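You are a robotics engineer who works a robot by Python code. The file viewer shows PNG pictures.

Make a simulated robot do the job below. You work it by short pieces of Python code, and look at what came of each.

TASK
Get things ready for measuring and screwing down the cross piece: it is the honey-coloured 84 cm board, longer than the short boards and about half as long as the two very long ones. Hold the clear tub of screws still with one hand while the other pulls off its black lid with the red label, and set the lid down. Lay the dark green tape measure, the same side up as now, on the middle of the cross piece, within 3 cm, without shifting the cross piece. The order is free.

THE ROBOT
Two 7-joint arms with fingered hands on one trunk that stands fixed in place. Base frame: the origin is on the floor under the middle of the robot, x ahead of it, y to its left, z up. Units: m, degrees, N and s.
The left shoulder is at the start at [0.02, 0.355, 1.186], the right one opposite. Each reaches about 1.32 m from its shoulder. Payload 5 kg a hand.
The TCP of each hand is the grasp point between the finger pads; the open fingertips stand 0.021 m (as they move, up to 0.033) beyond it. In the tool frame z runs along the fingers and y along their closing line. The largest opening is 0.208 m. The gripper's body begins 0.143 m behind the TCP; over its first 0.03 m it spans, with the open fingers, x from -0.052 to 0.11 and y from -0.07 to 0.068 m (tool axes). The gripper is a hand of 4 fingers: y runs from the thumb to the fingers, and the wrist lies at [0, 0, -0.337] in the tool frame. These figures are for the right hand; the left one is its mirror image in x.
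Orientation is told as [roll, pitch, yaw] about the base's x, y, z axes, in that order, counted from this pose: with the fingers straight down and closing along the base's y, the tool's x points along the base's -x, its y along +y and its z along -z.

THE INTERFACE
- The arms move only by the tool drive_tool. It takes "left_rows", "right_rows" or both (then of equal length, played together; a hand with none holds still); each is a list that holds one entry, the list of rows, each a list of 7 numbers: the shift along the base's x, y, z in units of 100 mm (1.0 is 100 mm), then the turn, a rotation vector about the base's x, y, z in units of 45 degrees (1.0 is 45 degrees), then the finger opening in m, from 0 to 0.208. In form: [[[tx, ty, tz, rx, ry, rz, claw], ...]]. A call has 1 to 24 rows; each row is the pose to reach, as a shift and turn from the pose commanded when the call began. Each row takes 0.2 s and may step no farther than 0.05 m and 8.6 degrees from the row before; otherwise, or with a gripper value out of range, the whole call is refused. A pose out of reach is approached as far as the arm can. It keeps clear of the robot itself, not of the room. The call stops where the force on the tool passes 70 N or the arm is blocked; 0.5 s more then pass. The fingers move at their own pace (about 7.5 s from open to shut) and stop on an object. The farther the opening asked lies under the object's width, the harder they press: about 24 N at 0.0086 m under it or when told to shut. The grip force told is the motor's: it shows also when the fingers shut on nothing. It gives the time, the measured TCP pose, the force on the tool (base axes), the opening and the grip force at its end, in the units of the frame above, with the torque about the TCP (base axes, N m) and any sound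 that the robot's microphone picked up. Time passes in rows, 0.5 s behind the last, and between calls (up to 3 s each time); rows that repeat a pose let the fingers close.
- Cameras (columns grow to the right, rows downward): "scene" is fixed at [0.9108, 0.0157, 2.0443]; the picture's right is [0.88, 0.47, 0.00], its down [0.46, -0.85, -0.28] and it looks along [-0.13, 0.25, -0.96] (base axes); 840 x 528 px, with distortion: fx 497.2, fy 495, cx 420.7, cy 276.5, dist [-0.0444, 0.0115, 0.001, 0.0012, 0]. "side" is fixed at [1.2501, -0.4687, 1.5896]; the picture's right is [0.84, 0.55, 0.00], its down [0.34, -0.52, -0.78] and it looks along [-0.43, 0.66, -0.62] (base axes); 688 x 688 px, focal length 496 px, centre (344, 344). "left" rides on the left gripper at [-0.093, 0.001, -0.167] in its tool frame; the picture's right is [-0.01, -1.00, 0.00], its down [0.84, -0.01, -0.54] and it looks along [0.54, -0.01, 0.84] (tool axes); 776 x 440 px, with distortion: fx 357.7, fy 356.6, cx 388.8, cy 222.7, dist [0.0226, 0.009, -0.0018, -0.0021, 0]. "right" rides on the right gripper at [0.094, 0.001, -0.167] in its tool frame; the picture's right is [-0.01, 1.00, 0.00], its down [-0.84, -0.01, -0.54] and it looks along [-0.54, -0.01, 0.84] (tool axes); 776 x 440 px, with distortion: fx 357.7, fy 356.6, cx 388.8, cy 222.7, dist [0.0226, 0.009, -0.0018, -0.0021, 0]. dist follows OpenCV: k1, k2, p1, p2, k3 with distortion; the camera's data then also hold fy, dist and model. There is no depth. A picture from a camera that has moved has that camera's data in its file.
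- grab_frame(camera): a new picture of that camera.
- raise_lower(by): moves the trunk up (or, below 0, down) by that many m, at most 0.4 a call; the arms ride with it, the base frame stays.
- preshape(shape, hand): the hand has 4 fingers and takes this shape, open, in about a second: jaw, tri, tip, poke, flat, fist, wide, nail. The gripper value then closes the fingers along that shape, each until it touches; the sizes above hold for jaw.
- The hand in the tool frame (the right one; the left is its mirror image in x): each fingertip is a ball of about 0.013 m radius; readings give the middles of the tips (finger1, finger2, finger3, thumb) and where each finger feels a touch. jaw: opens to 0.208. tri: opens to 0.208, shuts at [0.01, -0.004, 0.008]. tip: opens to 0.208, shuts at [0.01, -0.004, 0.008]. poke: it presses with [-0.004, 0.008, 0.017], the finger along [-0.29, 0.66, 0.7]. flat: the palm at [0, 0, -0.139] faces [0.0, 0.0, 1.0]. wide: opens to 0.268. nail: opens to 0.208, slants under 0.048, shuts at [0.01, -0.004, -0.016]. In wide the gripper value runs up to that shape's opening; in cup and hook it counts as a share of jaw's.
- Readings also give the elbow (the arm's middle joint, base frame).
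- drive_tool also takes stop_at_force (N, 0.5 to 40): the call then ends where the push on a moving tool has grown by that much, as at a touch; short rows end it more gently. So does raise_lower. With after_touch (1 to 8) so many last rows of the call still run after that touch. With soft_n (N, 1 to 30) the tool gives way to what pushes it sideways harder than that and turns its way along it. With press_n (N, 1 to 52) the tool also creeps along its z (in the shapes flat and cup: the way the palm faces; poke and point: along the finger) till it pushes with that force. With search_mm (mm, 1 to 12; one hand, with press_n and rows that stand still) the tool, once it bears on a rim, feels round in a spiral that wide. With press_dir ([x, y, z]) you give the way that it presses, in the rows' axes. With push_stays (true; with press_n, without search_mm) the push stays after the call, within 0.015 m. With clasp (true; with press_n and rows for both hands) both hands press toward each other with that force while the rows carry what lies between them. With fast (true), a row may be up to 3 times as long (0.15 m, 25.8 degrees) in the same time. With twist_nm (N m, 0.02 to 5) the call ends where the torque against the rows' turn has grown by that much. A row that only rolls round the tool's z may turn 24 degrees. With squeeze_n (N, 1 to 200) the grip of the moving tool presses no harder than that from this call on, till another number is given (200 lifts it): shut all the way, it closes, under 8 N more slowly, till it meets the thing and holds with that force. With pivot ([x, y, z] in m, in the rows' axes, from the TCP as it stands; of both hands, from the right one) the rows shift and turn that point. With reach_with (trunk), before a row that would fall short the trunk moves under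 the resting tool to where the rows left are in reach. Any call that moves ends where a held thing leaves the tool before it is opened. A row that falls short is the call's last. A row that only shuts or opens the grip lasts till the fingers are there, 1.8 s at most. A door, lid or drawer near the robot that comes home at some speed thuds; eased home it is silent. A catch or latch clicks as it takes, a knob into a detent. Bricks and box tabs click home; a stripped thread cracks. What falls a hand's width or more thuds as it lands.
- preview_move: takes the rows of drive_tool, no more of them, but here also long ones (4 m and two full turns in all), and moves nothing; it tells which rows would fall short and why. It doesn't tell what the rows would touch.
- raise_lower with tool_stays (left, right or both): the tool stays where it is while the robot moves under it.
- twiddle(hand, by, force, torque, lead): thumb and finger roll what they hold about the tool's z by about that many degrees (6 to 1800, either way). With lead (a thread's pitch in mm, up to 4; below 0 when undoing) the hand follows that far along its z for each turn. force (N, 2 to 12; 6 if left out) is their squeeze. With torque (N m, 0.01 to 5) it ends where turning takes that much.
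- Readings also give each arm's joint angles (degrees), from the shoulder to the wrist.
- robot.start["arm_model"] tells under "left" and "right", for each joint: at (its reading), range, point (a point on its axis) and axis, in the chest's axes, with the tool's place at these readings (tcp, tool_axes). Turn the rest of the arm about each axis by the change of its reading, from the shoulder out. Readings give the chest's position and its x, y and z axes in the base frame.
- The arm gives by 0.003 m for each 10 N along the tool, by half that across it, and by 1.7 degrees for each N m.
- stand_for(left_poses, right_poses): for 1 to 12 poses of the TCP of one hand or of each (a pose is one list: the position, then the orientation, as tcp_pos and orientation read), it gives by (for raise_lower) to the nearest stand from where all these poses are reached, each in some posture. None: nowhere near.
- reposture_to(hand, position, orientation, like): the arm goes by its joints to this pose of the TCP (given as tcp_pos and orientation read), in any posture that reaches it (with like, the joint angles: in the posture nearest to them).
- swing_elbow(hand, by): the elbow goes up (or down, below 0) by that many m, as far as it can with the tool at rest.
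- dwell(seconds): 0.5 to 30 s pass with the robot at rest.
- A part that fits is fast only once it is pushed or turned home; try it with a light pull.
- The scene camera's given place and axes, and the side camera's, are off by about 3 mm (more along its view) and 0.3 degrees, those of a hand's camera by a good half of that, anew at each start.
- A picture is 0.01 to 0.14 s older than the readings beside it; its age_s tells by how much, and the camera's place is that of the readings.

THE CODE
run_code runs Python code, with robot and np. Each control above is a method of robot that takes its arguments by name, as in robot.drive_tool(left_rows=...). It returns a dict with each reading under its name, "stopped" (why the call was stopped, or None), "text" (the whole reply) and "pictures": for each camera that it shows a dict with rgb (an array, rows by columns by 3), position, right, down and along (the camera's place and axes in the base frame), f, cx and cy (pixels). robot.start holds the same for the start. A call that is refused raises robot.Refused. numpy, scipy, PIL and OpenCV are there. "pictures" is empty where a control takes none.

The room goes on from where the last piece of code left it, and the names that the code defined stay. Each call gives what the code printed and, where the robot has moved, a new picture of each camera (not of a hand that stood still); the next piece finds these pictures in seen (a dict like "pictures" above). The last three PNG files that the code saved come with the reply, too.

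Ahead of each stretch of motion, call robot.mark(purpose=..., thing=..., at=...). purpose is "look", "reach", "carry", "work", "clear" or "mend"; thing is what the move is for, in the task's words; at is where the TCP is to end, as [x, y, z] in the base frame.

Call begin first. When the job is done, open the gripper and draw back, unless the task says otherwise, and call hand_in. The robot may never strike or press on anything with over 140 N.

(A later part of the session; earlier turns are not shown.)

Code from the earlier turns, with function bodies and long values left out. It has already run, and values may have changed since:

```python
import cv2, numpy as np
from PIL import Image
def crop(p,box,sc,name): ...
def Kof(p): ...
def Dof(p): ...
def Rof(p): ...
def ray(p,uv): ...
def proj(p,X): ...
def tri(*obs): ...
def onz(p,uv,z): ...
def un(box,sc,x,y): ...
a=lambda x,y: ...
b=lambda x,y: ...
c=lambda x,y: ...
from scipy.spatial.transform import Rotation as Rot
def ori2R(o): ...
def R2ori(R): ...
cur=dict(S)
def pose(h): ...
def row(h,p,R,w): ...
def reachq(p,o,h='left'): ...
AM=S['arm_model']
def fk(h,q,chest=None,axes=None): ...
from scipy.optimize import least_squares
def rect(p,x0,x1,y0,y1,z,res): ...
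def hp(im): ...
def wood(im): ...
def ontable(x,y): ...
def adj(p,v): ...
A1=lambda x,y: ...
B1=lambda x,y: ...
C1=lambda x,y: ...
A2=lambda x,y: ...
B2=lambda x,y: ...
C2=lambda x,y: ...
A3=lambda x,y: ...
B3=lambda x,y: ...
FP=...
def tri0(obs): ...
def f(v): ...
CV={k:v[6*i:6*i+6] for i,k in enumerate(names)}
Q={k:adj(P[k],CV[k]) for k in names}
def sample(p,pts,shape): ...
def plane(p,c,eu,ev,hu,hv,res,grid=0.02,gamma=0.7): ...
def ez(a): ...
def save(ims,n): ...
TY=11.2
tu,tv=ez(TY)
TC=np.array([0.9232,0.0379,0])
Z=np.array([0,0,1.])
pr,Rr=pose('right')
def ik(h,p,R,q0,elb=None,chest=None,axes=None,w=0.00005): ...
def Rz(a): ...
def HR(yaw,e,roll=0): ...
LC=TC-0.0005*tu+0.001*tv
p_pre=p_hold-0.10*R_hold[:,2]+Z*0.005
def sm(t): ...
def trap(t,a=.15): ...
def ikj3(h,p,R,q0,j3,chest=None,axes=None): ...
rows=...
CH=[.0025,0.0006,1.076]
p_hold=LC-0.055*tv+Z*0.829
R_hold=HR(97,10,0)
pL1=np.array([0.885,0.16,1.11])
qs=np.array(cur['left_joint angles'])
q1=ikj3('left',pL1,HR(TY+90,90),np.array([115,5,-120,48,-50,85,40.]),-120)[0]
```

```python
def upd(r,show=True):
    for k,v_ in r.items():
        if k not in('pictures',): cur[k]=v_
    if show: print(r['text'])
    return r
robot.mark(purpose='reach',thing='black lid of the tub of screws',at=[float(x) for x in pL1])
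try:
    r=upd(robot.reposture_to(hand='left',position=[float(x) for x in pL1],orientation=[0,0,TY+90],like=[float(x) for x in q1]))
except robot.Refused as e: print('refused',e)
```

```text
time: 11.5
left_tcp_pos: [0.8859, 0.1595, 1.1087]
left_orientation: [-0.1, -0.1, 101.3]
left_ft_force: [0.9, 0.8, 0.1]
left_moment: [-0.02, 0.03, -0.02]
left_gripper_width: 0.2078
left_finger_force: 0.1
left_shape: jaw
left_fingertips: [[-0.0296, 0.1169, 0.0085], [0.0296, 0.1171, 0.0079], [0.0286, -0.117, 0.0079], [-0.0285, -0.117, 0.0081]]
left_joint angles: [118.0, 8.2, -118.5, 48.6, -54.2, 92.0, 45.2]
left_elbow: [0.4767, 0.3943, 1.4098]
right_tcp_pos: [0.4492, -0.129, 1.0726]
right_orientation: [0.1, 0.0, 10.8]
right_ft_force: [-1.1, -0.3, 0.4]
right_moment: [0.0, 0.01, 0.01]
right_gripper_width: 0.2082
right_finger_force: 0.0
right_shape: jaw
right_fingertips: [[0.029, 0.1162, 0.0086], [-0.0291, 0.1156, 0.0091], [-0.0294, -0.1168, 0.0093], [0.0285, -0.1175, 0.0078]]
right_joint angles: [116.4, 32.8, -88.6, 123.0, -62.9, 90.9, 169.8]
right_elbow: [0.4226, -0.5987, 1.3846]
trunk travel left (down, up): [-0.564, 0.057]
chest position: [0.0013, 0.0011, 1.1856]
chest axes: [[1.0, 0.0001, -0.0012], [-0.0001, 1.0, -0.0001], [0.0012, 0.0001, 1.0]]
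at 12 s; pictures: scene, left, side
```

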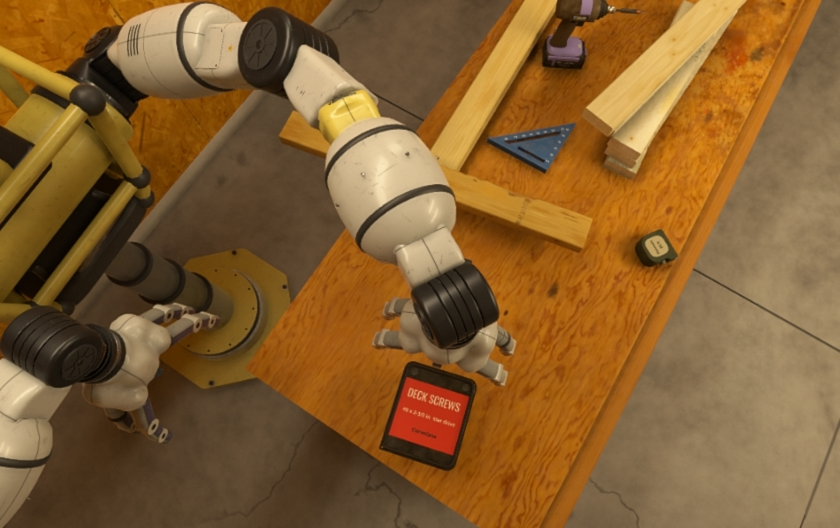

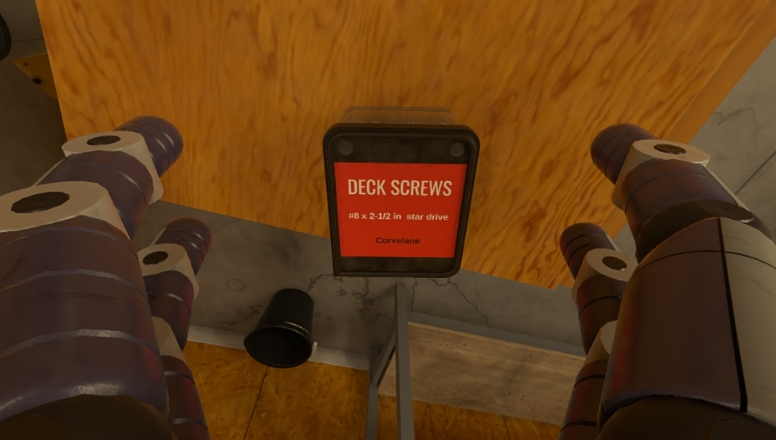

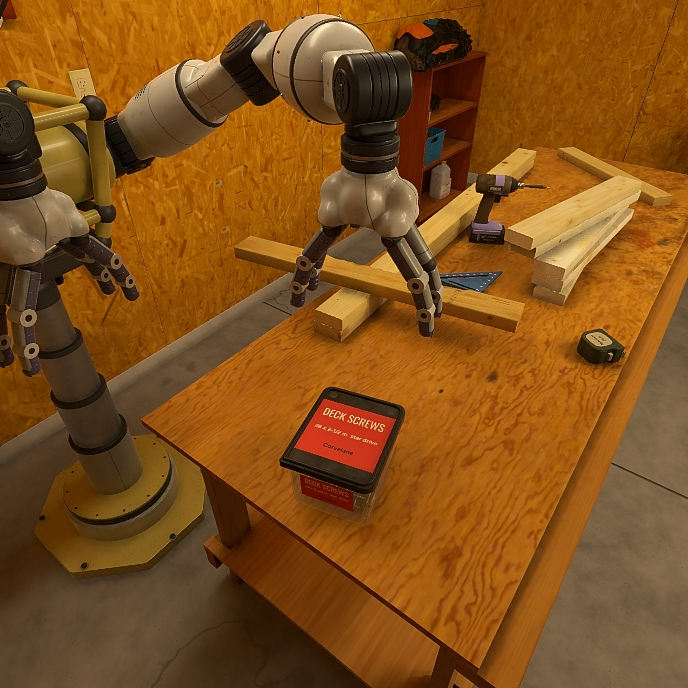

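```python
def cam(k,src=None): return adj((src or seen)[k],CV[k])
L1=cam('left')
print('bench leg foot',onz(L1,(401,284),0),'bucket',onz(L1,(293,292),0))
for z in (0.7,0.8,0.9): print(z,onz(L1,(406,439),z))
save([plane(L1,LC+Z*0.908,tu,tv,.12,.13,.0005),plane(Q['scene'],LC+Z*0.908,tu,tv,.12,.13,.0005)],'a.png')
save([plane(L1,LC+Z*0.782,tu,tv,.12,.13,.0005)],'b.png')
p,R,pts,ax=fk('left',cur['left_joint angles'])
sc=cam('scene');sd=cam('side');ims=[]
for c_ in (sc,sd):
  row_=[]
  for a_,b_ in ((pts[1],pts[3]),(pts[3],pts[5])):
    m=(a_+b_)/2;u=(b_-a_)/np.linalg.norm(b_-a_);w=np.cross(u,m-c_['position']);w/=np.linalg.norm(w)
    row_.append(plane(c_,m,u,w,.32,.14,.001,grid=.04,gamma=1))
  ims.append(np.hstack(row_))
Image.fromarray(np.vstack(ims)).save('c.png')
```

```text
bench leg foot [ 1.1657587  -0.87017548  0.        ] bucket [ 0.66954406 -1.02694637  0.        ]
0.7 [ 1.16027021 -0.87118552  0.7       ]
0.8 [ 1.10890353 -0.67637496  0.8       ]
0.9 [ 1.05753685 -0.4815644   0.9       ]
at 12 s; pictures: a.png, b.png, c.png
```

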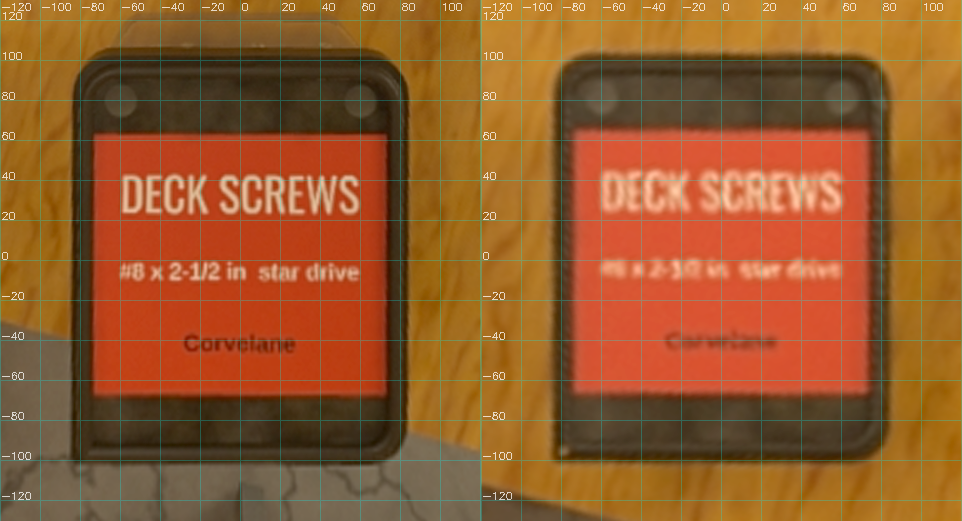

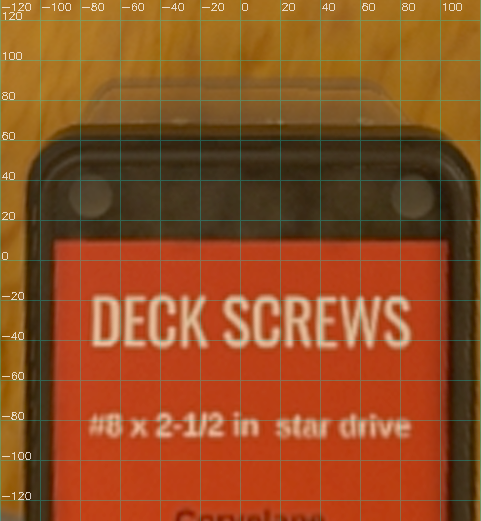

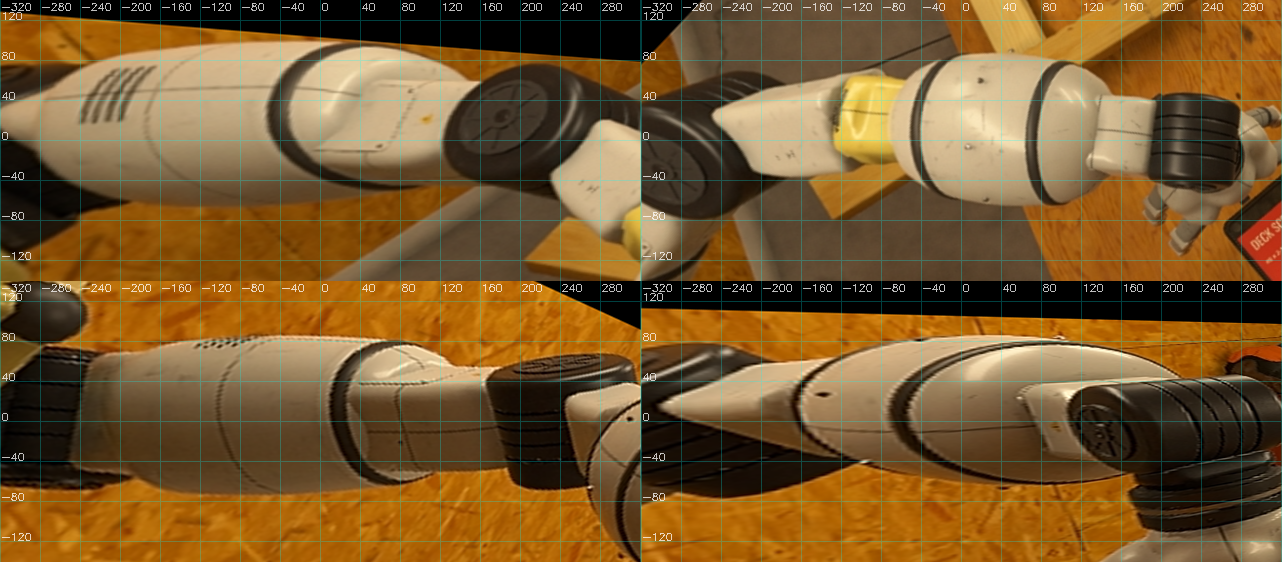

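```python
robot.mark(purpose='reach',thing='clear tub of screws',at=[float(x) for x in p_hold])
r=upd(robot.raise_lower(by=-0.11))
from scipy.spatial.transform import Slerp
def bez(ps,t):
    ps=[np.array(p,float) for p in ps]
    while len(ps)>1: ps=[a*(1-t)+b*t for a,b in zip(ps,ps[1:])]
    return ps[0]
def slerp(Ra,Rb,t): return Rot.from_rotvec(Rot.from_matrix(Rb@Ra.T).as_rotvec()*t).as_matrix()@Ra
def chk(rows):
    a=np.vstack([np.zeros(7),np.array(rows)]);d=np.linalg.norm(np.diff(a[:,:3],axis=0),axis=1)/10
    Rs=Rot.from_rotvec(a[:,3:6]*45,degrees=True);an=np.degrees((Rs[1:]*Rs[:-1].inv()).magnitude())
    return len(rows),d.max().round(4),an.max().round(2),(np.linalg.norm(np.diff(a[:,3:6],axis=0),axis=1)*45).max().round(2)
def fl(rows): return [[[float(x) for x in r_] for r_ in rows]]
def tips(p,R,w=.208,z=.008): return np.array([p+R@[sx*.029,sy*(w/2+.013),z] for sx in(1,-1) for sy in(1,-1)])
def ext(h,p,R):
    sh=np.array(cur['chest position'])+np.array(cur['chest axes']).T@np.array(AM[h]['point'][1]);return round(float(np.linalg.norm(p-.337*R[:,2]-sh)),4)
pr,Rr=pose('right')
p_pre=LC-0.15*tv+Z*0.845-0.003*tu;R_pre=HR(95,12)
path=[(bez([pr,[0.62,-0.24,0.96],[0.95,-0.29,0.89],p_pre],trap(t)),slerp(Rr,R_pre,trap(t))) for t in np.linspace(0,1,23)[1:]]
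rows=[row('right',p,R,.208) for p,R in path];print(chk(rows))
q=np.array(cur['right_joint angles'])
for p,R in path[1::2]+[(p_hold,R_hold)]:
    q,e,el=ik('right',p,R,q);T=tips(p,R);print(p.round(3),q,e,el,ext('right',p,R),'tip v max',((T-LC)@tv).max().round(3),'zmin',T[:,2].min().round(3))
print(robot.preview_move(right_rows=fl(rows+[row('right',p_hold,R_hold,.208)]))['text'])
```

```text
time: 13.4
left_tcp_pos: [0.8842, 0.1595, 1.0014]
left_orientation: [-0.2, 0.0, 101.3]
left_ft_force: [0.6, -0.9, 0.4]
left_moment: [0.04, -0.08, 0.03]
left_gripper_width: 0.2078
left_finger_force: 0.1
left_shape: jaw
left_fingertips: [[-0.0296, 0.1169, 0.0085], [0.0296, 0.1171, 0.0079], [0.0286, -0.117, 0.0079], [-0.0285, -0.117, 0.0081]]
left_joint angles: [111.7, 11.1, -100.0, 49.6, -70.8, 99.0, 49.4]
left_elbow: [0.4996, 0.4186, 1.2529]
right_tcp_pos: [0.4481, -0.1295, 0.9638]
right_orientation: [0.1, -0.1, 10.8]
right_ft_force: [0.0, -0.4, -0.1]
right_moment: [0.0, -0.03, -0.01]
right_gripper_width: 0.2082
right_finger_force: 0.2
right_shape: jaw
right_fingertips: [[0.029, 0.1162, 0.0086], [-0.0291, 0.1156, 0.0091], [-0.0294, -0.1168, 0.0093], [0.0285, -0.1175, 0.0078]]
right_joint angles: [111.1, 32.4, -82.1, 123.4, -65.2, 95.7, 172.5]
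right_elbow: [0.4451, -0.5948, 1.2398]
trunk travel left (down, up): [-0.454, 0.167]
chest position: [0.0023, 0.0014, 1.0769]
chest axes: [[0.9999, 0.0, -0.0111], [0.0, 1.0, 0.0], [0.0111, 0.0, 0.9999]]
(22, np.float64(0.0374), np.float64(5.85), np.float64(5.85))
[ 0.465 -0.14   0.963] [110.1  35.4 -81.5 124.  -67.3  94.7 168. ] 0.0 [ 0.432 -0.619  1.227] 0.5267 tip v max 0.031 zmin 0.95
[ 0.519 -0.168  0.959] [106.6  43.  -80.  123.9 -73.1  90.8 153.9] 0.0 [ 0.403 -0.675  1.192] 0.5274 tip v max -0.005 zmin 0.934
[ 0.588 -0.195  0.952] [101.6  50.  -78.5 120.9 -77.5  83.9 136.1] 0.0 [ 0.37  -0.721  1.152] 0.5487 tip v max -0.045 zmin 0.914
[ 0.659 -0.214  0.941] [ 95.8  54.2 -76.9 114.9 -78.5  75.8 117.4] 0.0 [ 0.348 -0.746  1.114] 0.5906 tip v max -0.084 zmin 0.894
[ 0.729 -0.226  0.927] [ 89.3  55.  -74.5 106.3 -75.3  68.5  97.6] 0.0 [ 0.344 -0.751  1.079] 0.6483 tip v max -0.117 zmin 0.874
[ 0.796 -0.228  0.912] [ 82.5  52.4 -70.6  95.3 -69.   64.3  77. ] 0.0 [ 0.359 -0.737  1.041] 0.7157 tip v max -0.143 zmin 0.856
[ 0.855 -0.22   0.896] [ 76.5  46.8 -65.6  82.4 -61.8  64.7  56.5] 0.0 [ 0.388 -0.703  1.   ] 0.7866 tip v max -0.161 zmin 0.841
[ 0.902 -0.2    0.879] [ 72.4  38.9 -60.6  67.8 -55.5  69.   37.2] 0.0 [ 0.424 -0.648  0.964] 0.8551 tip v max -0.166 zmin 0.829
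[ 0.934 -0.167  0.863] [ 71.2  29.2 -56.6  51.2 -50.8  76.4  19.4] 0.0 [ 0.463 -0.575  0.942] 0.9161 tip v max -0.157 zmin 0.82
[ 0.948 -0.126  0.849] [ 72.5  19.2 -54.2  33.7 -48.1  84.9   4.1] 0.0001 [ 0.496 -0.493  0.944] 0.9597 tip v max -0.135 zmin 0.816
[ 0.949 -0.109  0.845] [ 73.8  14.9 -53.6  25.5 -47.4  88.7  -1.7] 0.0 [ 0.507 -0.456  0.953] 0.9723 tip v max -0.124 zmin 0.815
[ 0.933 -0.015  0.829] [ 71.7  10.  -53.6  27.2 -47.1  84.6  -1.9] 0.0 [ 0.509 -0.413  0.933] 0.97 tip v max -0.034 zmin 0.799
every row is in reach
right fingertips at the last pose, as now bent (base frame): [[0.818, -0.025, 0.798], [0.817, -0.015, 0.855], [1.047, 0.013, 0.855], [1.05, 0.002, 0.798]]
at 13 s; pictures: scene, right, left, side
```

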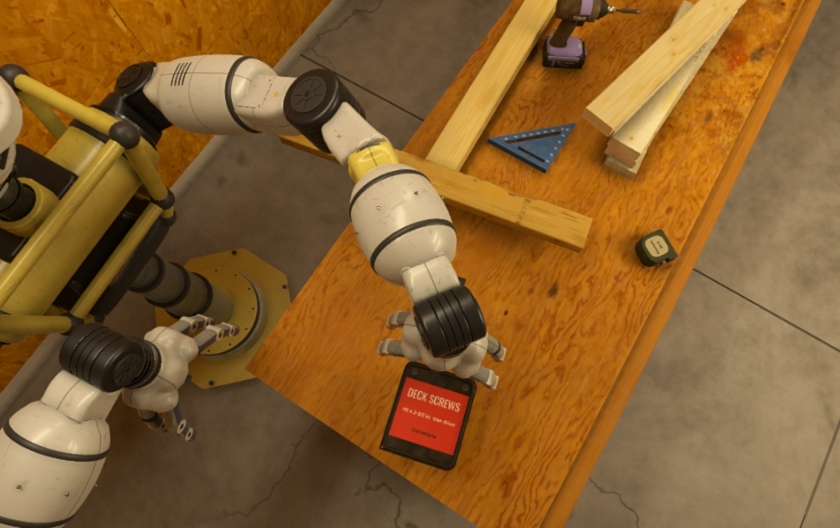

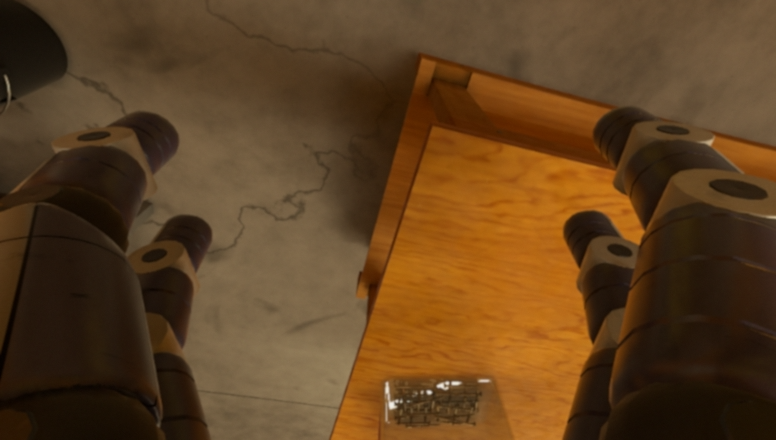

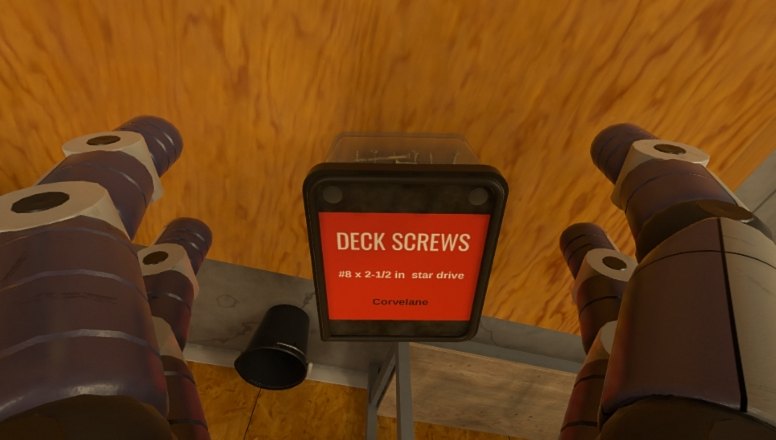

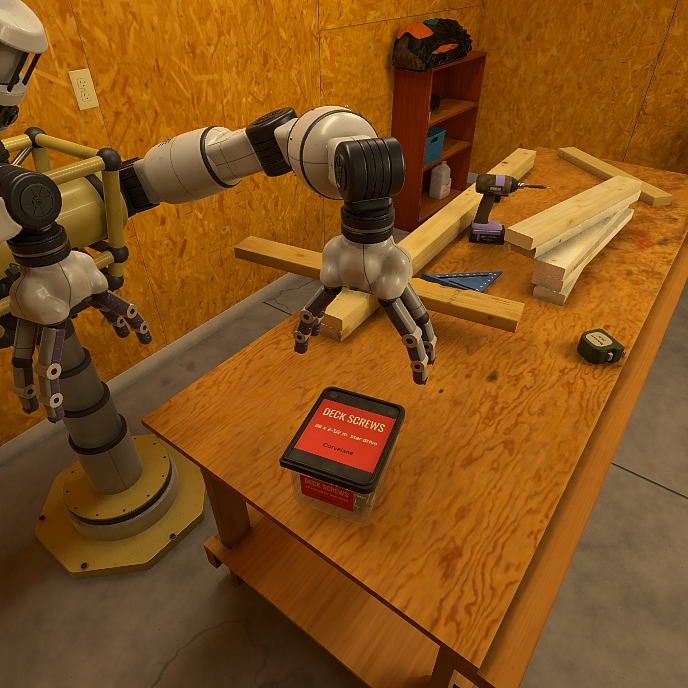

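```python
L2=cam('left')
lab=[tri((L1,a_),(L2,b_),(Q['scene'],m['scene']),(Q['side'],m['side'])) for a_,b_,m in zip([(334.3,162),(467,164),(454.5,258),(340.7,256.3)],[(318.3,212),(491.5,214),(470,321),(329.5,319.5)],FP[:4])]
for l in lab: print(l)
print(np.mean([l[0] for l in lab],0))
pl,Rl=pose('left')
R_lid=HR(TY+90,92.5)
ztip=lambda w:0.008+0.048*(w/.208)*(1-w/.208)
p_lid=LC+0.003*tv+Z*0.8995-ztip(.167)*R_lid[:,2]
print(p_lid,R_lid[:,2],ext('left',p_lid,R_lid),ext('left',p_lid+Z*.035,R_lid))
N=24;ts=[trap(t,.22) for t in np.linspace(0,1,N+1)[1:]]
pathR=[(bez([pr,[0.66,-0.25,0.96],[0.97,-0.30,0.89],p_hold-0.11*R_hold[:,2],p_hold],t),slerp(Rr,R_hold,np.sin(min(1,t/.97)*np.pi/2)**1.15)) for t in ts]
rowsR=[row('right',p,R,.208 if i<N-3 else .195) for i,(p,R) in enumerate(pathR)]
tl=[sm(max(0,(i-9)/(N-10))) for i in range(N)]
pathL=[(bez([pl,p_lid+0.02*tv+Z*0.05,p_lid],t),slerp(Rl,R_lid,min(1,1.6*t))) for t in tl]
rowsL=[row('left',p,R,.208 if i<N-4 else .19) for i,(p,R) in enumerate(pathL)]
print(chk(rowsR),chk(rowsL))
for (p,R),(p2,R2) in list(zip(pathR,pathL))[1::2]:
    T=tips(p,R);c_=p+R@[.11,0,-.143];print(p.round(3),ext('right',p,R),'u',((T-LC)@tu).round(3)[:2],'v',((T-LC)@tv).round(3)[2:],'z',T[:,2].min().round(3),'cam',c_.round(3),'| L',p2.round(3),((p2-LC)@tu).round(3),ext('left',p2,R2))
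print(robot.preview_move(right_rows=fl(rowsR),left_rows=fl(rowsL))['text'])
```

```text
(array([0.8392, 0.0877, 0.9087]), [[0.0, -0.9], [0.3, 0.3], [-0.0, 0.4], [-0.2, -0.3]])
(array([0.9823, 0.116 , 0.9084]), [[0.4, -1.2], [-0.4, 0.4], [-0.1, 0.6], [0.0, -0.3]])
(array([ 1.0079, -0.0128,  0.9083]), [[-0.6, -0.9], [-0.2, 0.5], [0.4, 0.6], [-0.1, -0.4]])
(array([ 0.8641, -0.0417,  0.9075]), [[0.1, -0.6], [-0.2, 0.4], [0.1, 0.2], [-0.1, -0.1]])
[0.923375 0.0373   0.908225]
[0.92180045 0.04239406 0.91508168] [ 0.00847238 -0.04278866 -0.99904822] 0.9615 0.9685
(24, np.float64(0.0517), np.float64(8.89), np.float64(8.89)) (24, np.float64(0.0174), np.float64(0.43), np.float64(0.43))
[ 0.465 -0.139  0.963] 0.5322 u [-0.514 -0.51 ] v [ 0.032 -0.202] z 0.952 cam [ 0.355 -0.166  1.104] | L [0.884 0.16  1.001] -0.014 0.9211
[ 0.52  -0.165  0.96 ] 0.5384 u [-0.476 -0.449] v [-0.002 -0.234] z 0.938 cam [ 0.404 -0.216  1.089] | L [0.884 0.16  1.001] -0.014 0.9211
[ 0.61  -0.199  0.95 ] 0.5673 u [-0.414 -0.342] v [-0.055 -0.272] z 0.911 cam [ 0.492 -0.29   1.052] | L [0.884 0.16  1.001] -0.014 0.9211
[ 0.704 -0.221  0.935] 0.6283 u [-0.347 -0.225] v [-0.104 -0.293] z 0.883 cam [ 0.596 -0.351  0.999] | L [0.884 0.16  1.001] -0.014 0.9211
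[ 0.786 -0.226  0.917] 0.7101 u [-0.284 -0.118] v [-0.141 -0.293] z 0.859 cam [ 0.699 -0.383  0.941] | L [0.884 0.16  1.001] -0.014 0.9211
[ 0.852 -0.215  0.898] 0.796 u [-0.228 -0.03 ] v [-0.162 -0.273] z 0.842 cam [ 0.792 -0.385  0.884] | L [0.888 0.149 0.997] -0.013 0.9252
[ 0.899 -0.188  0.879] 0.8714 u [-0.183  0.035] v [-0.163 -0.238] z 0.83 cam [ 0.868 -0.36   0.836] | L [0.896 0.124 0.986] -0.009 0.9349
[ 0.926 -0.148  0.862] 0.9272 u [-0.15   0.079] v [-0.146 -0.192] z 0.821 cam [ 0.92  -0.316  0.797] | L [0.906 0.095 0.971] -0.005 0.9458
[ 0.938 -0.099  0.847] 0.9601 u [-0.129  0.103] v [-0.111 -0.138] z 0.813 cam [ 0.948 -0.262  0.77 ] | L [0.914 0.07  0.952] -0.002 0.9539
[ 0.937 -0.052  0.836] 0.9713 u [-0.12   0.113] v [-0.07  -0.088] z 0.806 cam [ 0.956 -0.211  0.753] | L [0.919 0.053 0.934] -0.001 0.9594
[ 0.934 -0.024  0.831] 0.9707 u [-0.117  0.116] v [-0.042 -0.06 ] z 0.801 cam [ 0.954 -0.183  0.747] | L [0.921 0.045 0.921] -0.0 0.9613
[ 0.933 -0.015  0.829] 0.97 u [-0.116  0.117] v [-0.034 -0.051] z 0.799 cam [ 0.953 -0.174  0.746] | L [0.922 0.042 0.915] 0.0 0.9615
every row is in reach
left fingertips at the last pose, as now bent (base frame): [[0.802, 0.048, 0.905], [0.813, -0.008, 0.907], [1.043, 0.037, 0.907], [1.032, 0.094, 0.904]]
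right fingertips at the last pose, as now bent (base frame): [[0.818, -0.025, 0.798], [0.817, -0.015, 0.855], [1.047, 0.013, 0.855], [1.05, 0.002, 0.798]]
at 13 s; pictures: scene, side
```

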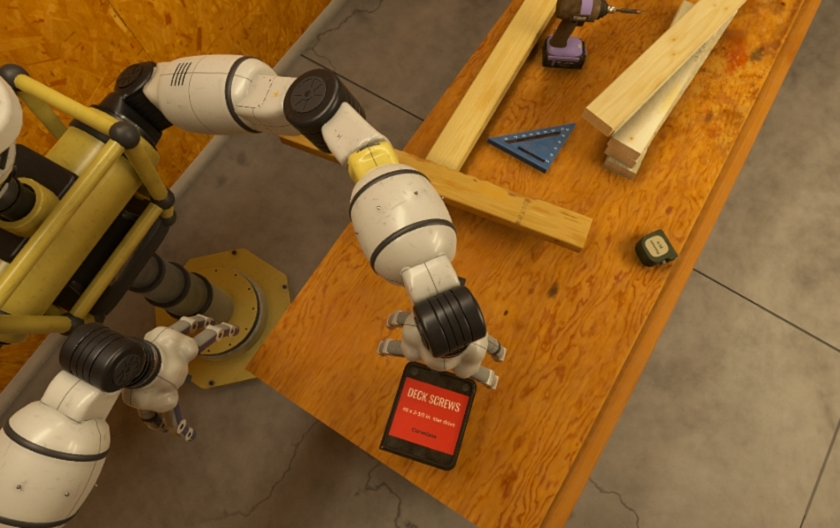

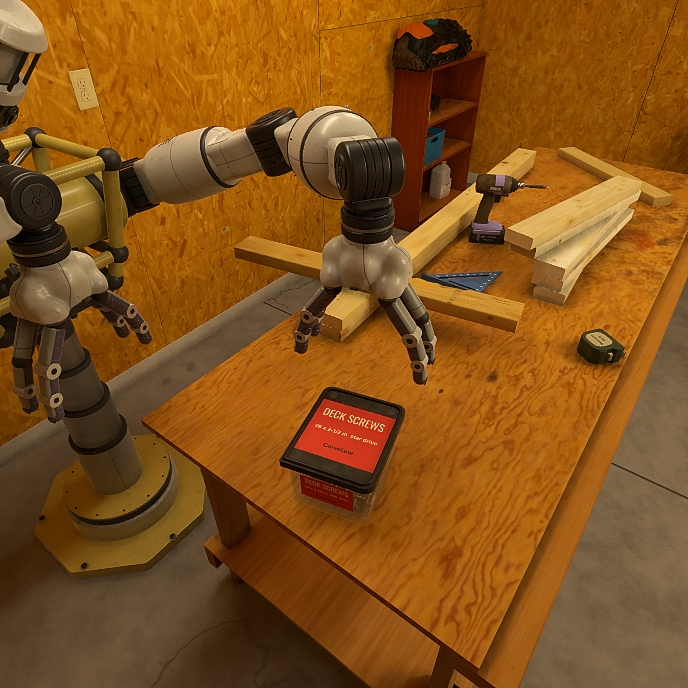

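```python
CMD={}
def go(left=None,right=None,show=True,**kw):
    a={}
    for h,path in (('left',left),('right',right)):
        if path is None: continue
        p0,Rc=CMD.get(h) or pose(h)
        rows=[list((np.array(p)-p0)*10)+list(Rot.from_matrix(R@Rc.T).as_rotvec(degrees=True)/45)+[w] for p,R,w in path]
        print(h,chk(rows));a[h+'_rows']=fl(rows)
    if kw.pop('preview',False): print(robot.preview_move(**a)['text']);return
    r=upd(robot.drive_tool(**a,**kw),show)
    for h,path in (('left',left),('right',right)):
        if path is None: continue
        if r['stopped'] or 'press_n' in kw: CMD.pop(h,None)
        else:
            p,R=pose(h);e=p-path[-1][0];print(h,'err',e.round(4),Rot.from_matrix(R@path[-1][1].T).as_rotvec(degrees=True).round(2))
    print('stopped',r['stopped']);return r
N=20;ts=[trap(t,.18) for t in np.linspace(0,1,N+1)[1:]]
p_pre=p_hold-0.095*R_hold[:,2];R_pre=HR(94.5,12);print(ext('right',p_pre,R_pre))
pathR=[(bez([pr,[0.62,-0.24,0.96],[0.95,-0.29,0.89],p_pre],t),slerp(Rr,R_pre,t),.208-.012*t) for t in ts]
pL2=p_lid+0.015*tv+Z*0.04
pathL=[(bez([pl,pL2+0.03*tv+Z*0.04,pL2],t),slerp(Rl,R_lid,t),.208-.012*t) for t in ts]
robot.mark(purpose='reach',thing='clear tub of screws',at=[float(x) for x in p_hold])
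r=go(left=pathL,right=pathR)
```

```text
0.9653
left (20, np.float64(0.0087), np.float64(0.15), np.float64(0.15))
right (20, np.float64(0.0426), np.float64(6.66), np.float64(6.66))
time: 17.9
left_tcp_pos: [0.9192, 0.058, 0.9537]
left_orientation: [0.2, 2.2, 100.9]
left_ft_force: [-0.3, 0.3, 0.4]
left_moment: [0.09, -0.05, -0.04]
left_gripper_width: 0.1966
left_finger_force: 0.1
left_shape: jaw
left_fingertips: [[-0.0291, 0.1109, 0.008], [0.0295, 0.1108, 0.0081], [0.0285, -0.1108, 0.0082], [-0.0288, -0.1117, 0.0085]]
left_joint angles: [106.7, -2.4, -99.5, 31.3, -71.3, 97.1, 44.9]
left_elbow: [0.5137, 0.2964, 1.2125]
right_tcp_pos: [0.9454, -0.1077, 0.8438]
right_orientation: [-1.8, -77.9, 96.2]
right_ft_force: [0.8, -0.8, 0.0]
right_moment: [0.08, 0.0, 0.09]
right_gripper_width: 0.195
right_finger_force: 0.1
right_shape: jaw
right_fingertips: [[0.0291, 0.1112, 0.0078], [-0.0285, 0.1122, 0.0084], [-0.0281, -0.1108, 0.0074], [0.0296, -0.1105, 0.0075]]
right_joint angles: [73.0, 17.3, -56.9, 30.7, -44.1, 85.4, -0.7]
right_elbow: [0.5004, -0.4778, 0.9438]
left joints allow a turn about the tool's z of: [210.0, -130.0]
right joints allow a turn about the tool's z of: [180.0, -170.0]
trunk travel left (down, up): [-0.454, 0.167]
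chest position: [0.0038, 0.0002, 1.0763]
chest axes: [[0.9999, -0.0001, -0.0115], [0.0001, 1.0, 0.0001], [0.0115, -0.0001, 0.9999]]
left err [ 0.0003  0.0009 -0.0014] [ 0.26  0.25 -0.31]
right err [ 0.0008  0.0003 -0.0017] [-0.06 -0.38 -0.06]
stopped None
at 18 s; pictures: scene, right, left, side
```

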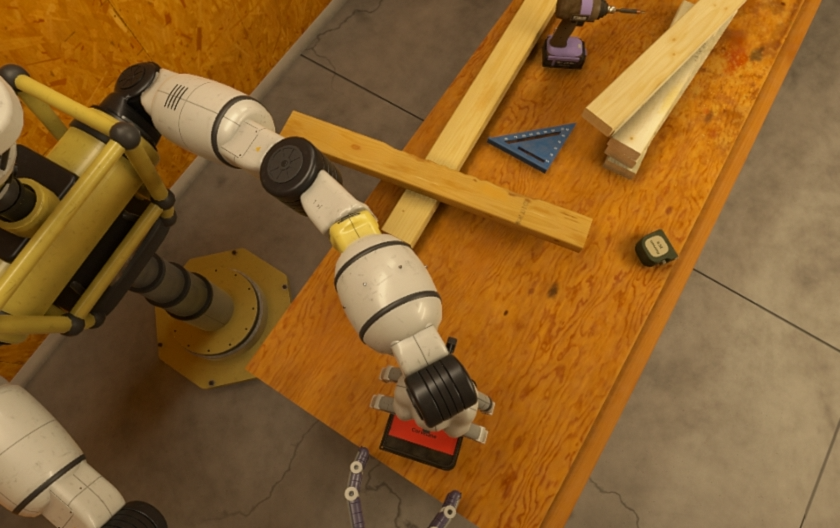

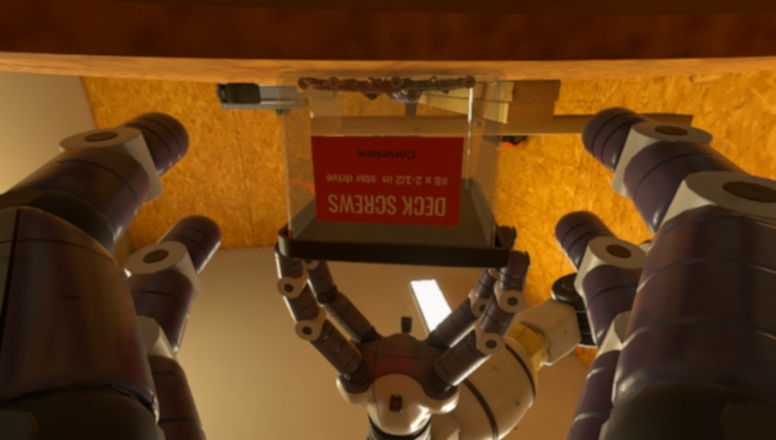

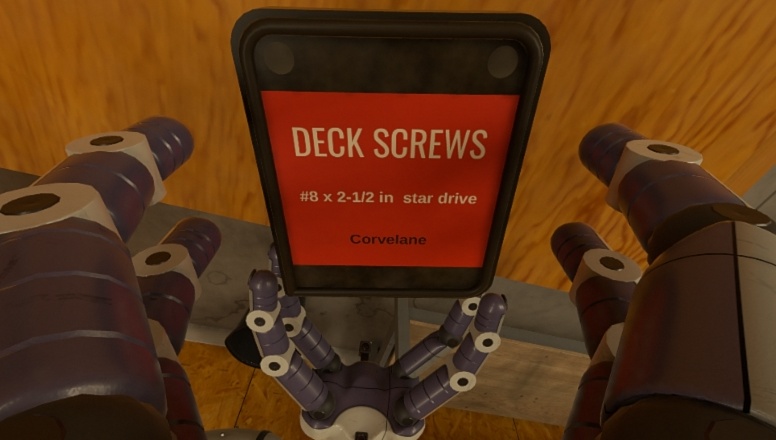

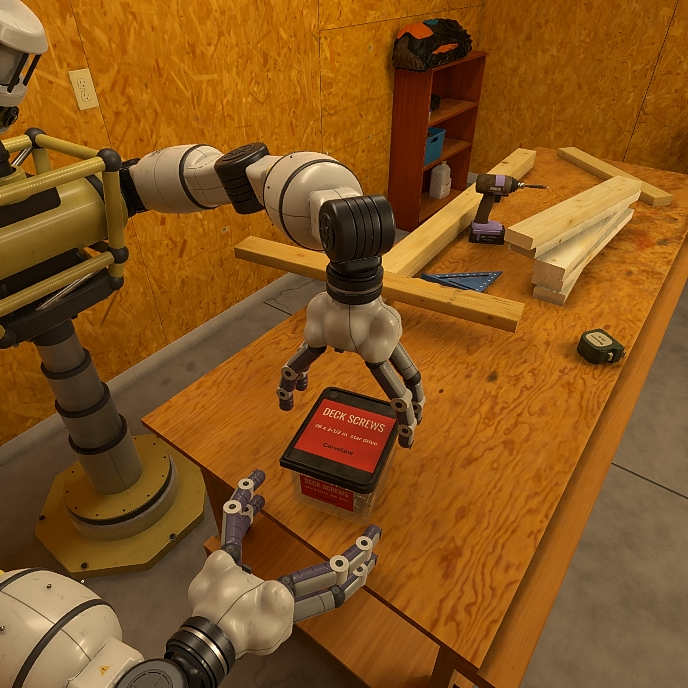

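```python
R3=cam('right');L3=cam('left');SC3=cam('scene');SD3=cam('side')
save([plane(R3,LC-tv*.102+Z*0.84,tu,Z,.12,.09,.0004,grid=.01),plane(R3,LC-tv*.08+Z*0.84,tu,Z,.12,.09,.0004,grid=.01)],'a.png')
save([plane(L3,LC+Z*0.908,tu,tv,.12,.13,.0005)],'b.png')
save([plane(R3,[1.17,0.70,0.84],ez(0)[0],Z,.2,.08,.0003,grid=.02)],'c.png')
```

```text
at 18 s; pictures: a.png, b.png, c.png
```

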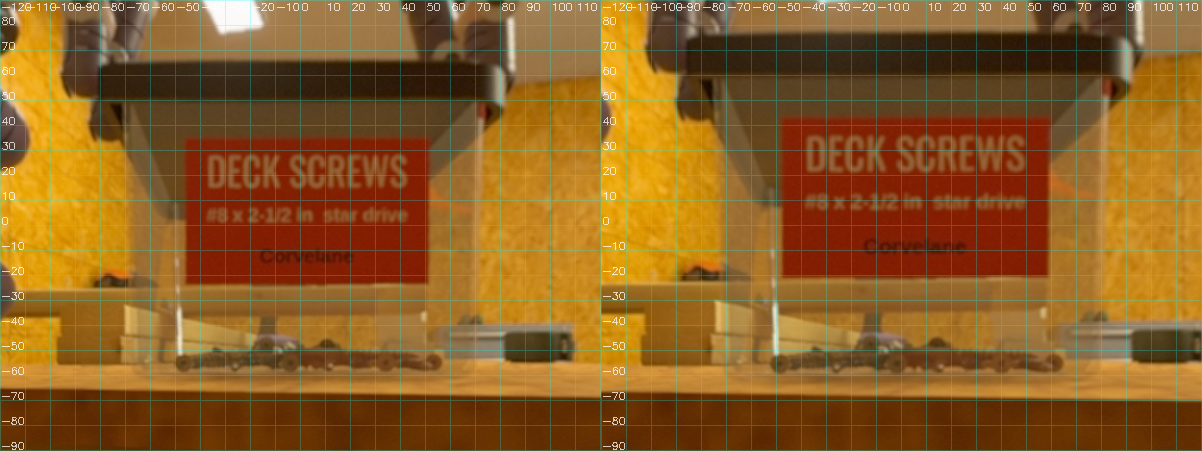

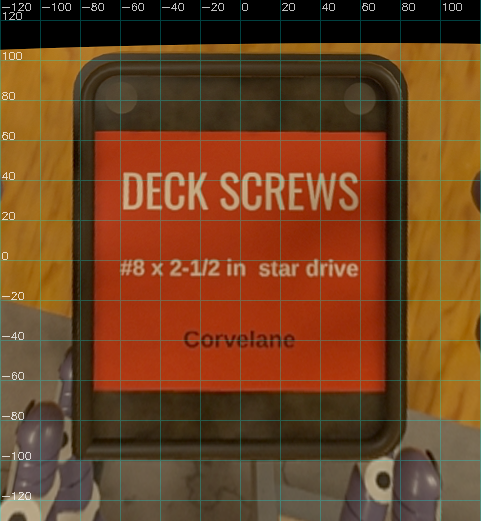

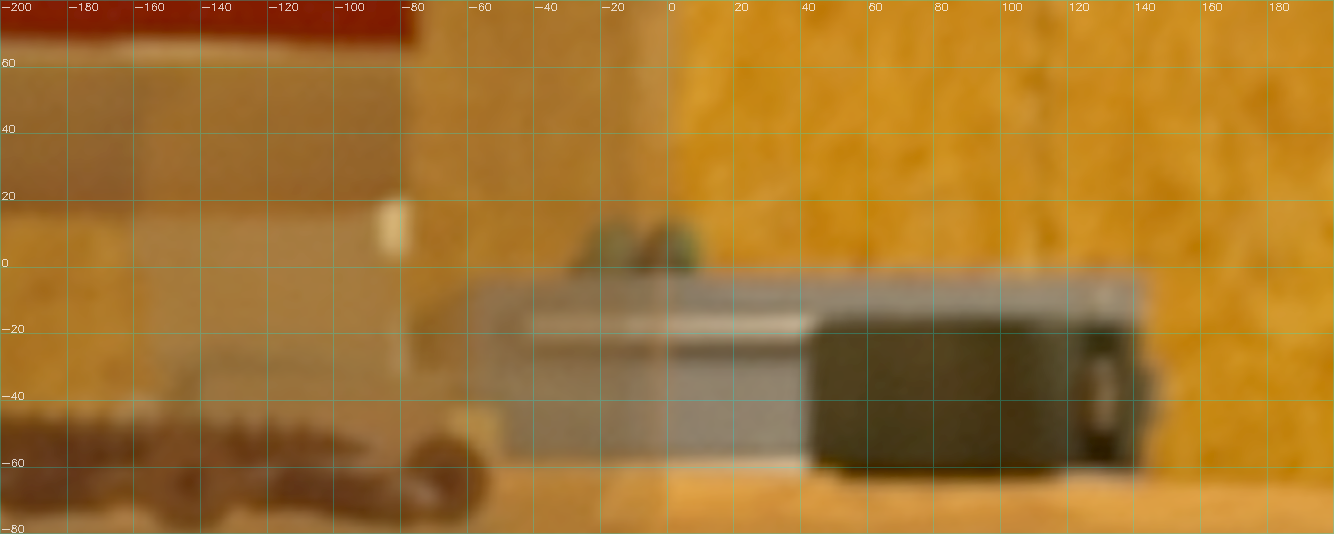

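```python
p_lid=LC+0.002*tv+Z*0.8985-0.008*R_lid[:,2]
R_hold=HR(98,10);p_hold=LC-0.053*tv+Z*0.829;print(ext('right',p_hold,R_hold))
pr,Rr=pose('right');pl,Rl=pose('left')
ts=[sm(t) for t in np.linspace(0,1,9)[1:]]
pathR=[(pr+(p_hold-pr)*t,slerp(Rr,R_hold,t),.195-.017*t) for t in ts]
pathL=[(pl+(p_lid-pl)*t,slerp(Rl,R_lid,t),.196-.012*t) for t in ts]
go(left=pathL,right=pathR,preview=True)
r=go(left=pathL,right=pathR)
```

```text
0.9738
left (8, np.float64(0.0092), np.float64(0.09), np.float64(0.09))
right (8, np.float64(0.0177), np.float64(0.76), np.float64(0.76))
every row is in reach
left fingertips at the last pose, as now bent (base frame): [[0.808, 0.047, 0.897], [0.82, -0.01, 0.9], [1.037, 0.034, 0.9], [1.026, 0.091, 0.897]]
right fingertips at the last pose, as now bent (base frame): [[0.822, -0.026, 0.8], [0.821, -0.016, 0.857], [1.041, 0.015, 0.856], [1.042, 0.005, 0.799]]
left (8, np.float64(0.0092), np.float64(0.09), np.float64(0.09))
right (8, np.float64(0.0177), np.float64(0.76), np.float64(0.76))
time: 19.9
left_tcp_pos: [0.9232, 0.0408, 0.906]
left_orientation: [0.1, 2.6, 101.0]
left_ft_force: [-1.5, -0.4, -0.8]
left_moment: [-0.03, 0.0, 0.02]
left_gripper_width: 0.1837
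left_finger_force: 0.1
left_shape: jaw
left_fingertips: [[-0.0293, 0.1051, 0.0086], [0.0291, 0.1046, 0.0078], [0.0294, -0.1052, 0.0083], [-0.0293, -0.1045, 0.0092]]
left_joint angles: [104.1, -2.5, -99.8, 33.1, -72.1, 93.7, 46.5]
left_elbow: [0.5181, 0.2996, 1.1847]
right_tcp_pos: [0.9313, -0.0124, 0.8294]
right_orientation: [1.7, -79.6, 96.2]
right_ft_force: [-1.2, 0.4, -0.6]
right_moment: [-0.01, 0.01, -0.02]
right_gripper_width: 0.1779
right_finger_force: 0.1
right_shape: jaw
right_fingertips: [[0.029, 0.1024, 0.009], [-0.0283, 0.1014, 0.0083], [-0.0285, -0.1017, 0.0091], [0.029, -0.1023, 0.0086]]
right_joint angles: [73.2, 9.2, -57.1, 24.9, -44.1, 85.6, -2.8]
right_elbow: [0.5132, -0.4057, 0.9417]
left joints allow a turn about the tool's z of: [220.0, -130.0]
right joints allow a turn about the tool's z of: [180.0, -170.0]
trunk travel left (down, up): [-0.454, 0.167]
chest position: [0.0038, 0.0003, 1.0763]
chest axes: [[0.9999, -0.0001, -0.0116], [0.0001, 1.0, 0.0], [0.0116, 0.0, 0.9999]]
left err [ 0.0011 -0.0003 -0.0005] [-0.12  0.08 -0.2 ]
right err [-0.0015  0.0008  0.0004] [-0.43  0.25 -0.13]
stopped None
at 20 s; pictures: scene, right, left, side
```

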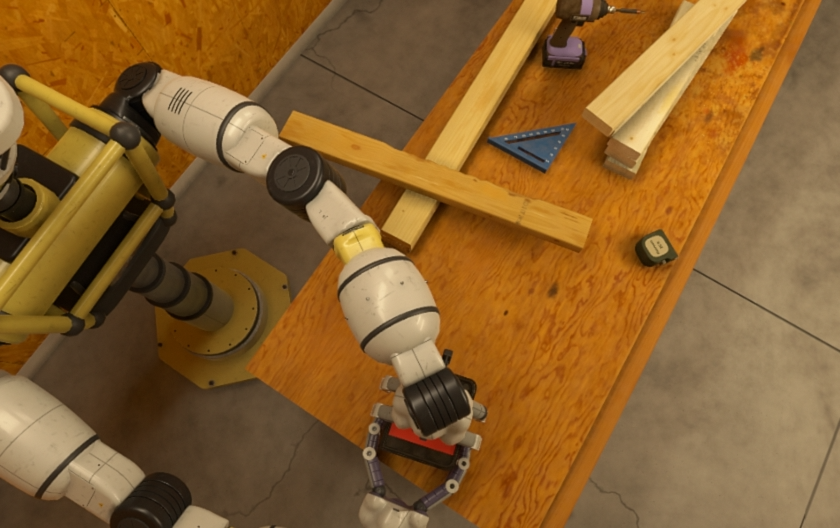

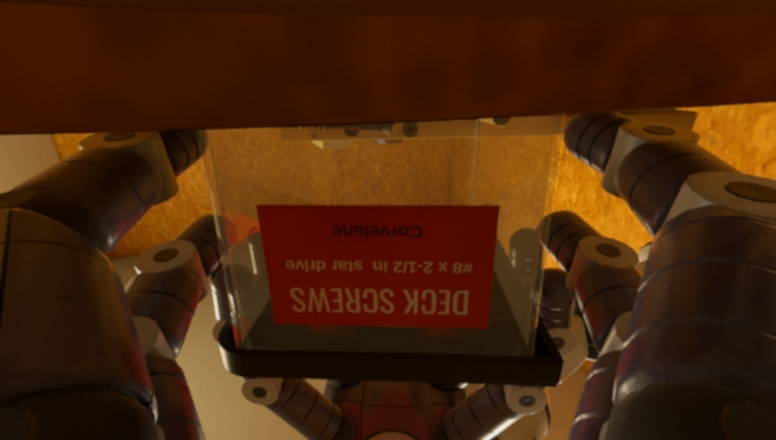

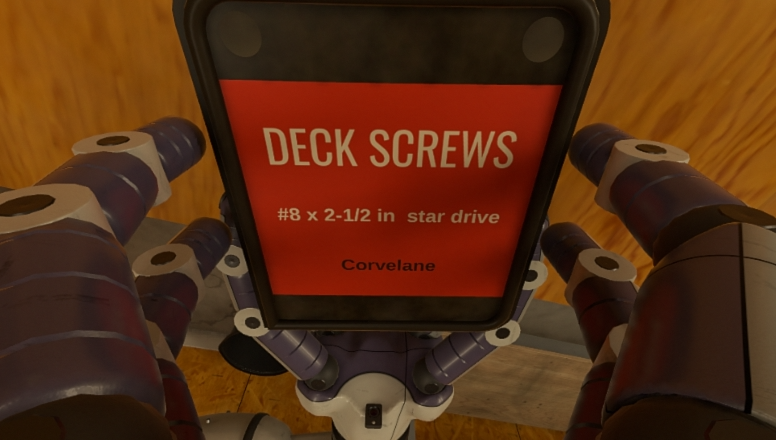

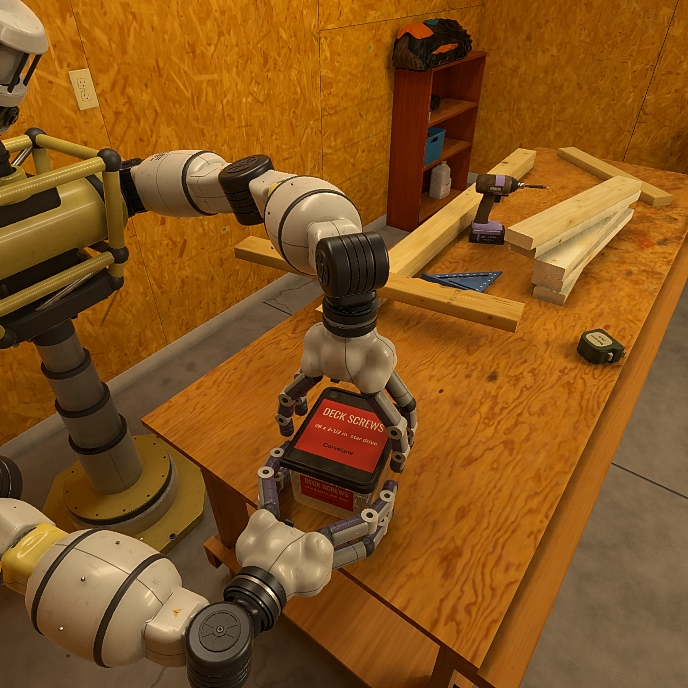

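```python
robot.mark(purpose='work',thing='hold the clear tub of screws still',at=[float(x) for x in cur['right_tcp_pos']])
r=upd(robot.drive_tool(right_rows=[[[0,0,0,0,0,0,0.13]]*2]))
robot.mark(purpose='reach',thing='black lid with the red label',at=[float(x) for x in cur['left_tcp_pos']])
r=upd(robot.drive_tool(left_rows=[[[0,0,0,0,0,0,0.15]]*2]))
```

```text
time: 21.2
left_tcp_pos: [0.9232, 0.0409, 0.906]
left_orientation: [0.1, 2.8, 101.6]
left_ft_force: [0.9, -0.2, -0.1]
left_mean force: [-0.02, -0.04, -0.17]
left_moment: [-0.01, -0.02, 0.01]
left_gripper_width: 0.1837
left_finger_force: 0.0
left_shape: jaw
left_fingertips: [[-0.0293, 0.1051, 0.0086], [0.0291, 0.1046, 0.0078], [0.0294, -0.1052, 0.0083], [-0.0293, -0.1045, 0.0092]]
left_joint angles: [104.1, -2.4, -99.9, 33.2, -72.1, 93.7, 47.0]
left_elbow: [0.5181, 0.2996, 1.1847]
right_tcp_pos: [0.9321, -0.0143, 0.8286]
right_orientation: [2.1, -79.6, 95.8]
right_ft_force: [-0.2, -1.0, 0.9]
right_mean force: [-0.05, -0.07, -0.1]
right_moment: [-0.01, 0.01, 0.05]
right_gripper_width: 0.1479
right_finger_force: 24.3
right_shape: jaw
right_fingertips: [[0.0293, 0.0832, 0.0085], [-0.0287, 0.0865, 0.0092], [-0.0294, -0.0865, 0.0074], [0.0291, -0.0872, 0.0094]]
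right_touch: [[0.0296, 0.0749, 0.0088], [-0.0298, 0.0765, 0.0095], [-0.0311, -0.0782, 0.008], [0.0298, -0.0789, -0.0283]]
right_joint angles: [73.3, 9.2, -57.1, 24.6, -44.0, 85.7, -2.9]
right_elbow: [0.5132, -0.4057, 0.9417]
right joints allow a turn about the tool's z of: [180.0, -170.0]
trunk travel left (down, up): [-0.454, 0.167]
chest position: [0.0039, 0.0002, 1.0763]
chest axes: [[0.9999, 0.0, -0.0116], [0.0, 1.0, 0.0], [0.0116, 0.0, 0.9999]]
time: 22.4
left_tcp_pos: [0.923, 0.0409, 0.9065]
left_orientation: [0.1, 2.6, 101.5]
left_ft_force: [-0.7, 0.4, 0.4]
left_mean force: [0.05, 0.23, 0.44]
left_moment: [0.01, 0.02, -0.02]
left_gripper_width: 0.1649
left_finger_force: 24.1
left_shape: jaw
left_fingertips: [[-0.0292, 0.0918, 0.0099], [0.0285, 0.0934, 0.009], [0.0285, -0.0941, 0.0099], [-0.0292, -0.0947, 0.0096]]
left_touch: [[-0.029, 0.082, 0.0099], [0.0297, 0.0829, 0.0091], [0.0296, -0.0852, 0.0087], [-0.0299, -0.0854, 0.0067]]
left_joint angles: [104.1, -2.5, -99.8, 33.2, -72.1, 93.8, 47.0]
left_elbow: [0.5181, 0.2996, 1.1847]
right_tcp_pos: [0.932, -0.0143, 0.8286]
right_orientation: [2.1, -79.6, 95.8]
right_ft_force: [-0.7, -1.3, -0.3]
right_mean force: [-0.16, 0.02, 0.01]
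right_moment: [0.0, 0.03, 0.08]
right_gripper_width: 0.1477
right_finger_force: 24.1
right_shape: jaw
right_fingertips: [[0.0293, 0.0832, 0.0085], [-0.0287, 0.0865, 0.0092], [-0.0294, -0.0865, 0.0074], [0.0291, -0.0872, 0.0094]]
right_touch: [[0.029, 0.0737, 0.0094], [-0.0297, 0.0752, 0.0084], [-0.0304, -0.0779, 0.0082], [0.0304, -0.0789, -0.0279]]
right_joint angles: [73.3, 9.2, -57.1, 24.6, -44.0, 85.7, -2.8]
right_elbow: [0.5132, -0.4057, 0.9417]
left joints allow a turn about the tool's z of: [220.0, -130.0]
trunk travel left (down, up): [-0.454, 0.167]
chest position: [0.0038, 0.0002, 1.0763]
chest axes: [[0.9999, 0.0, -0.0116], [0.0, 1.0, 0.0], [0.0116, 0.0, 0.9999]]
at 22 s; pictures: scene, right, left, side
```

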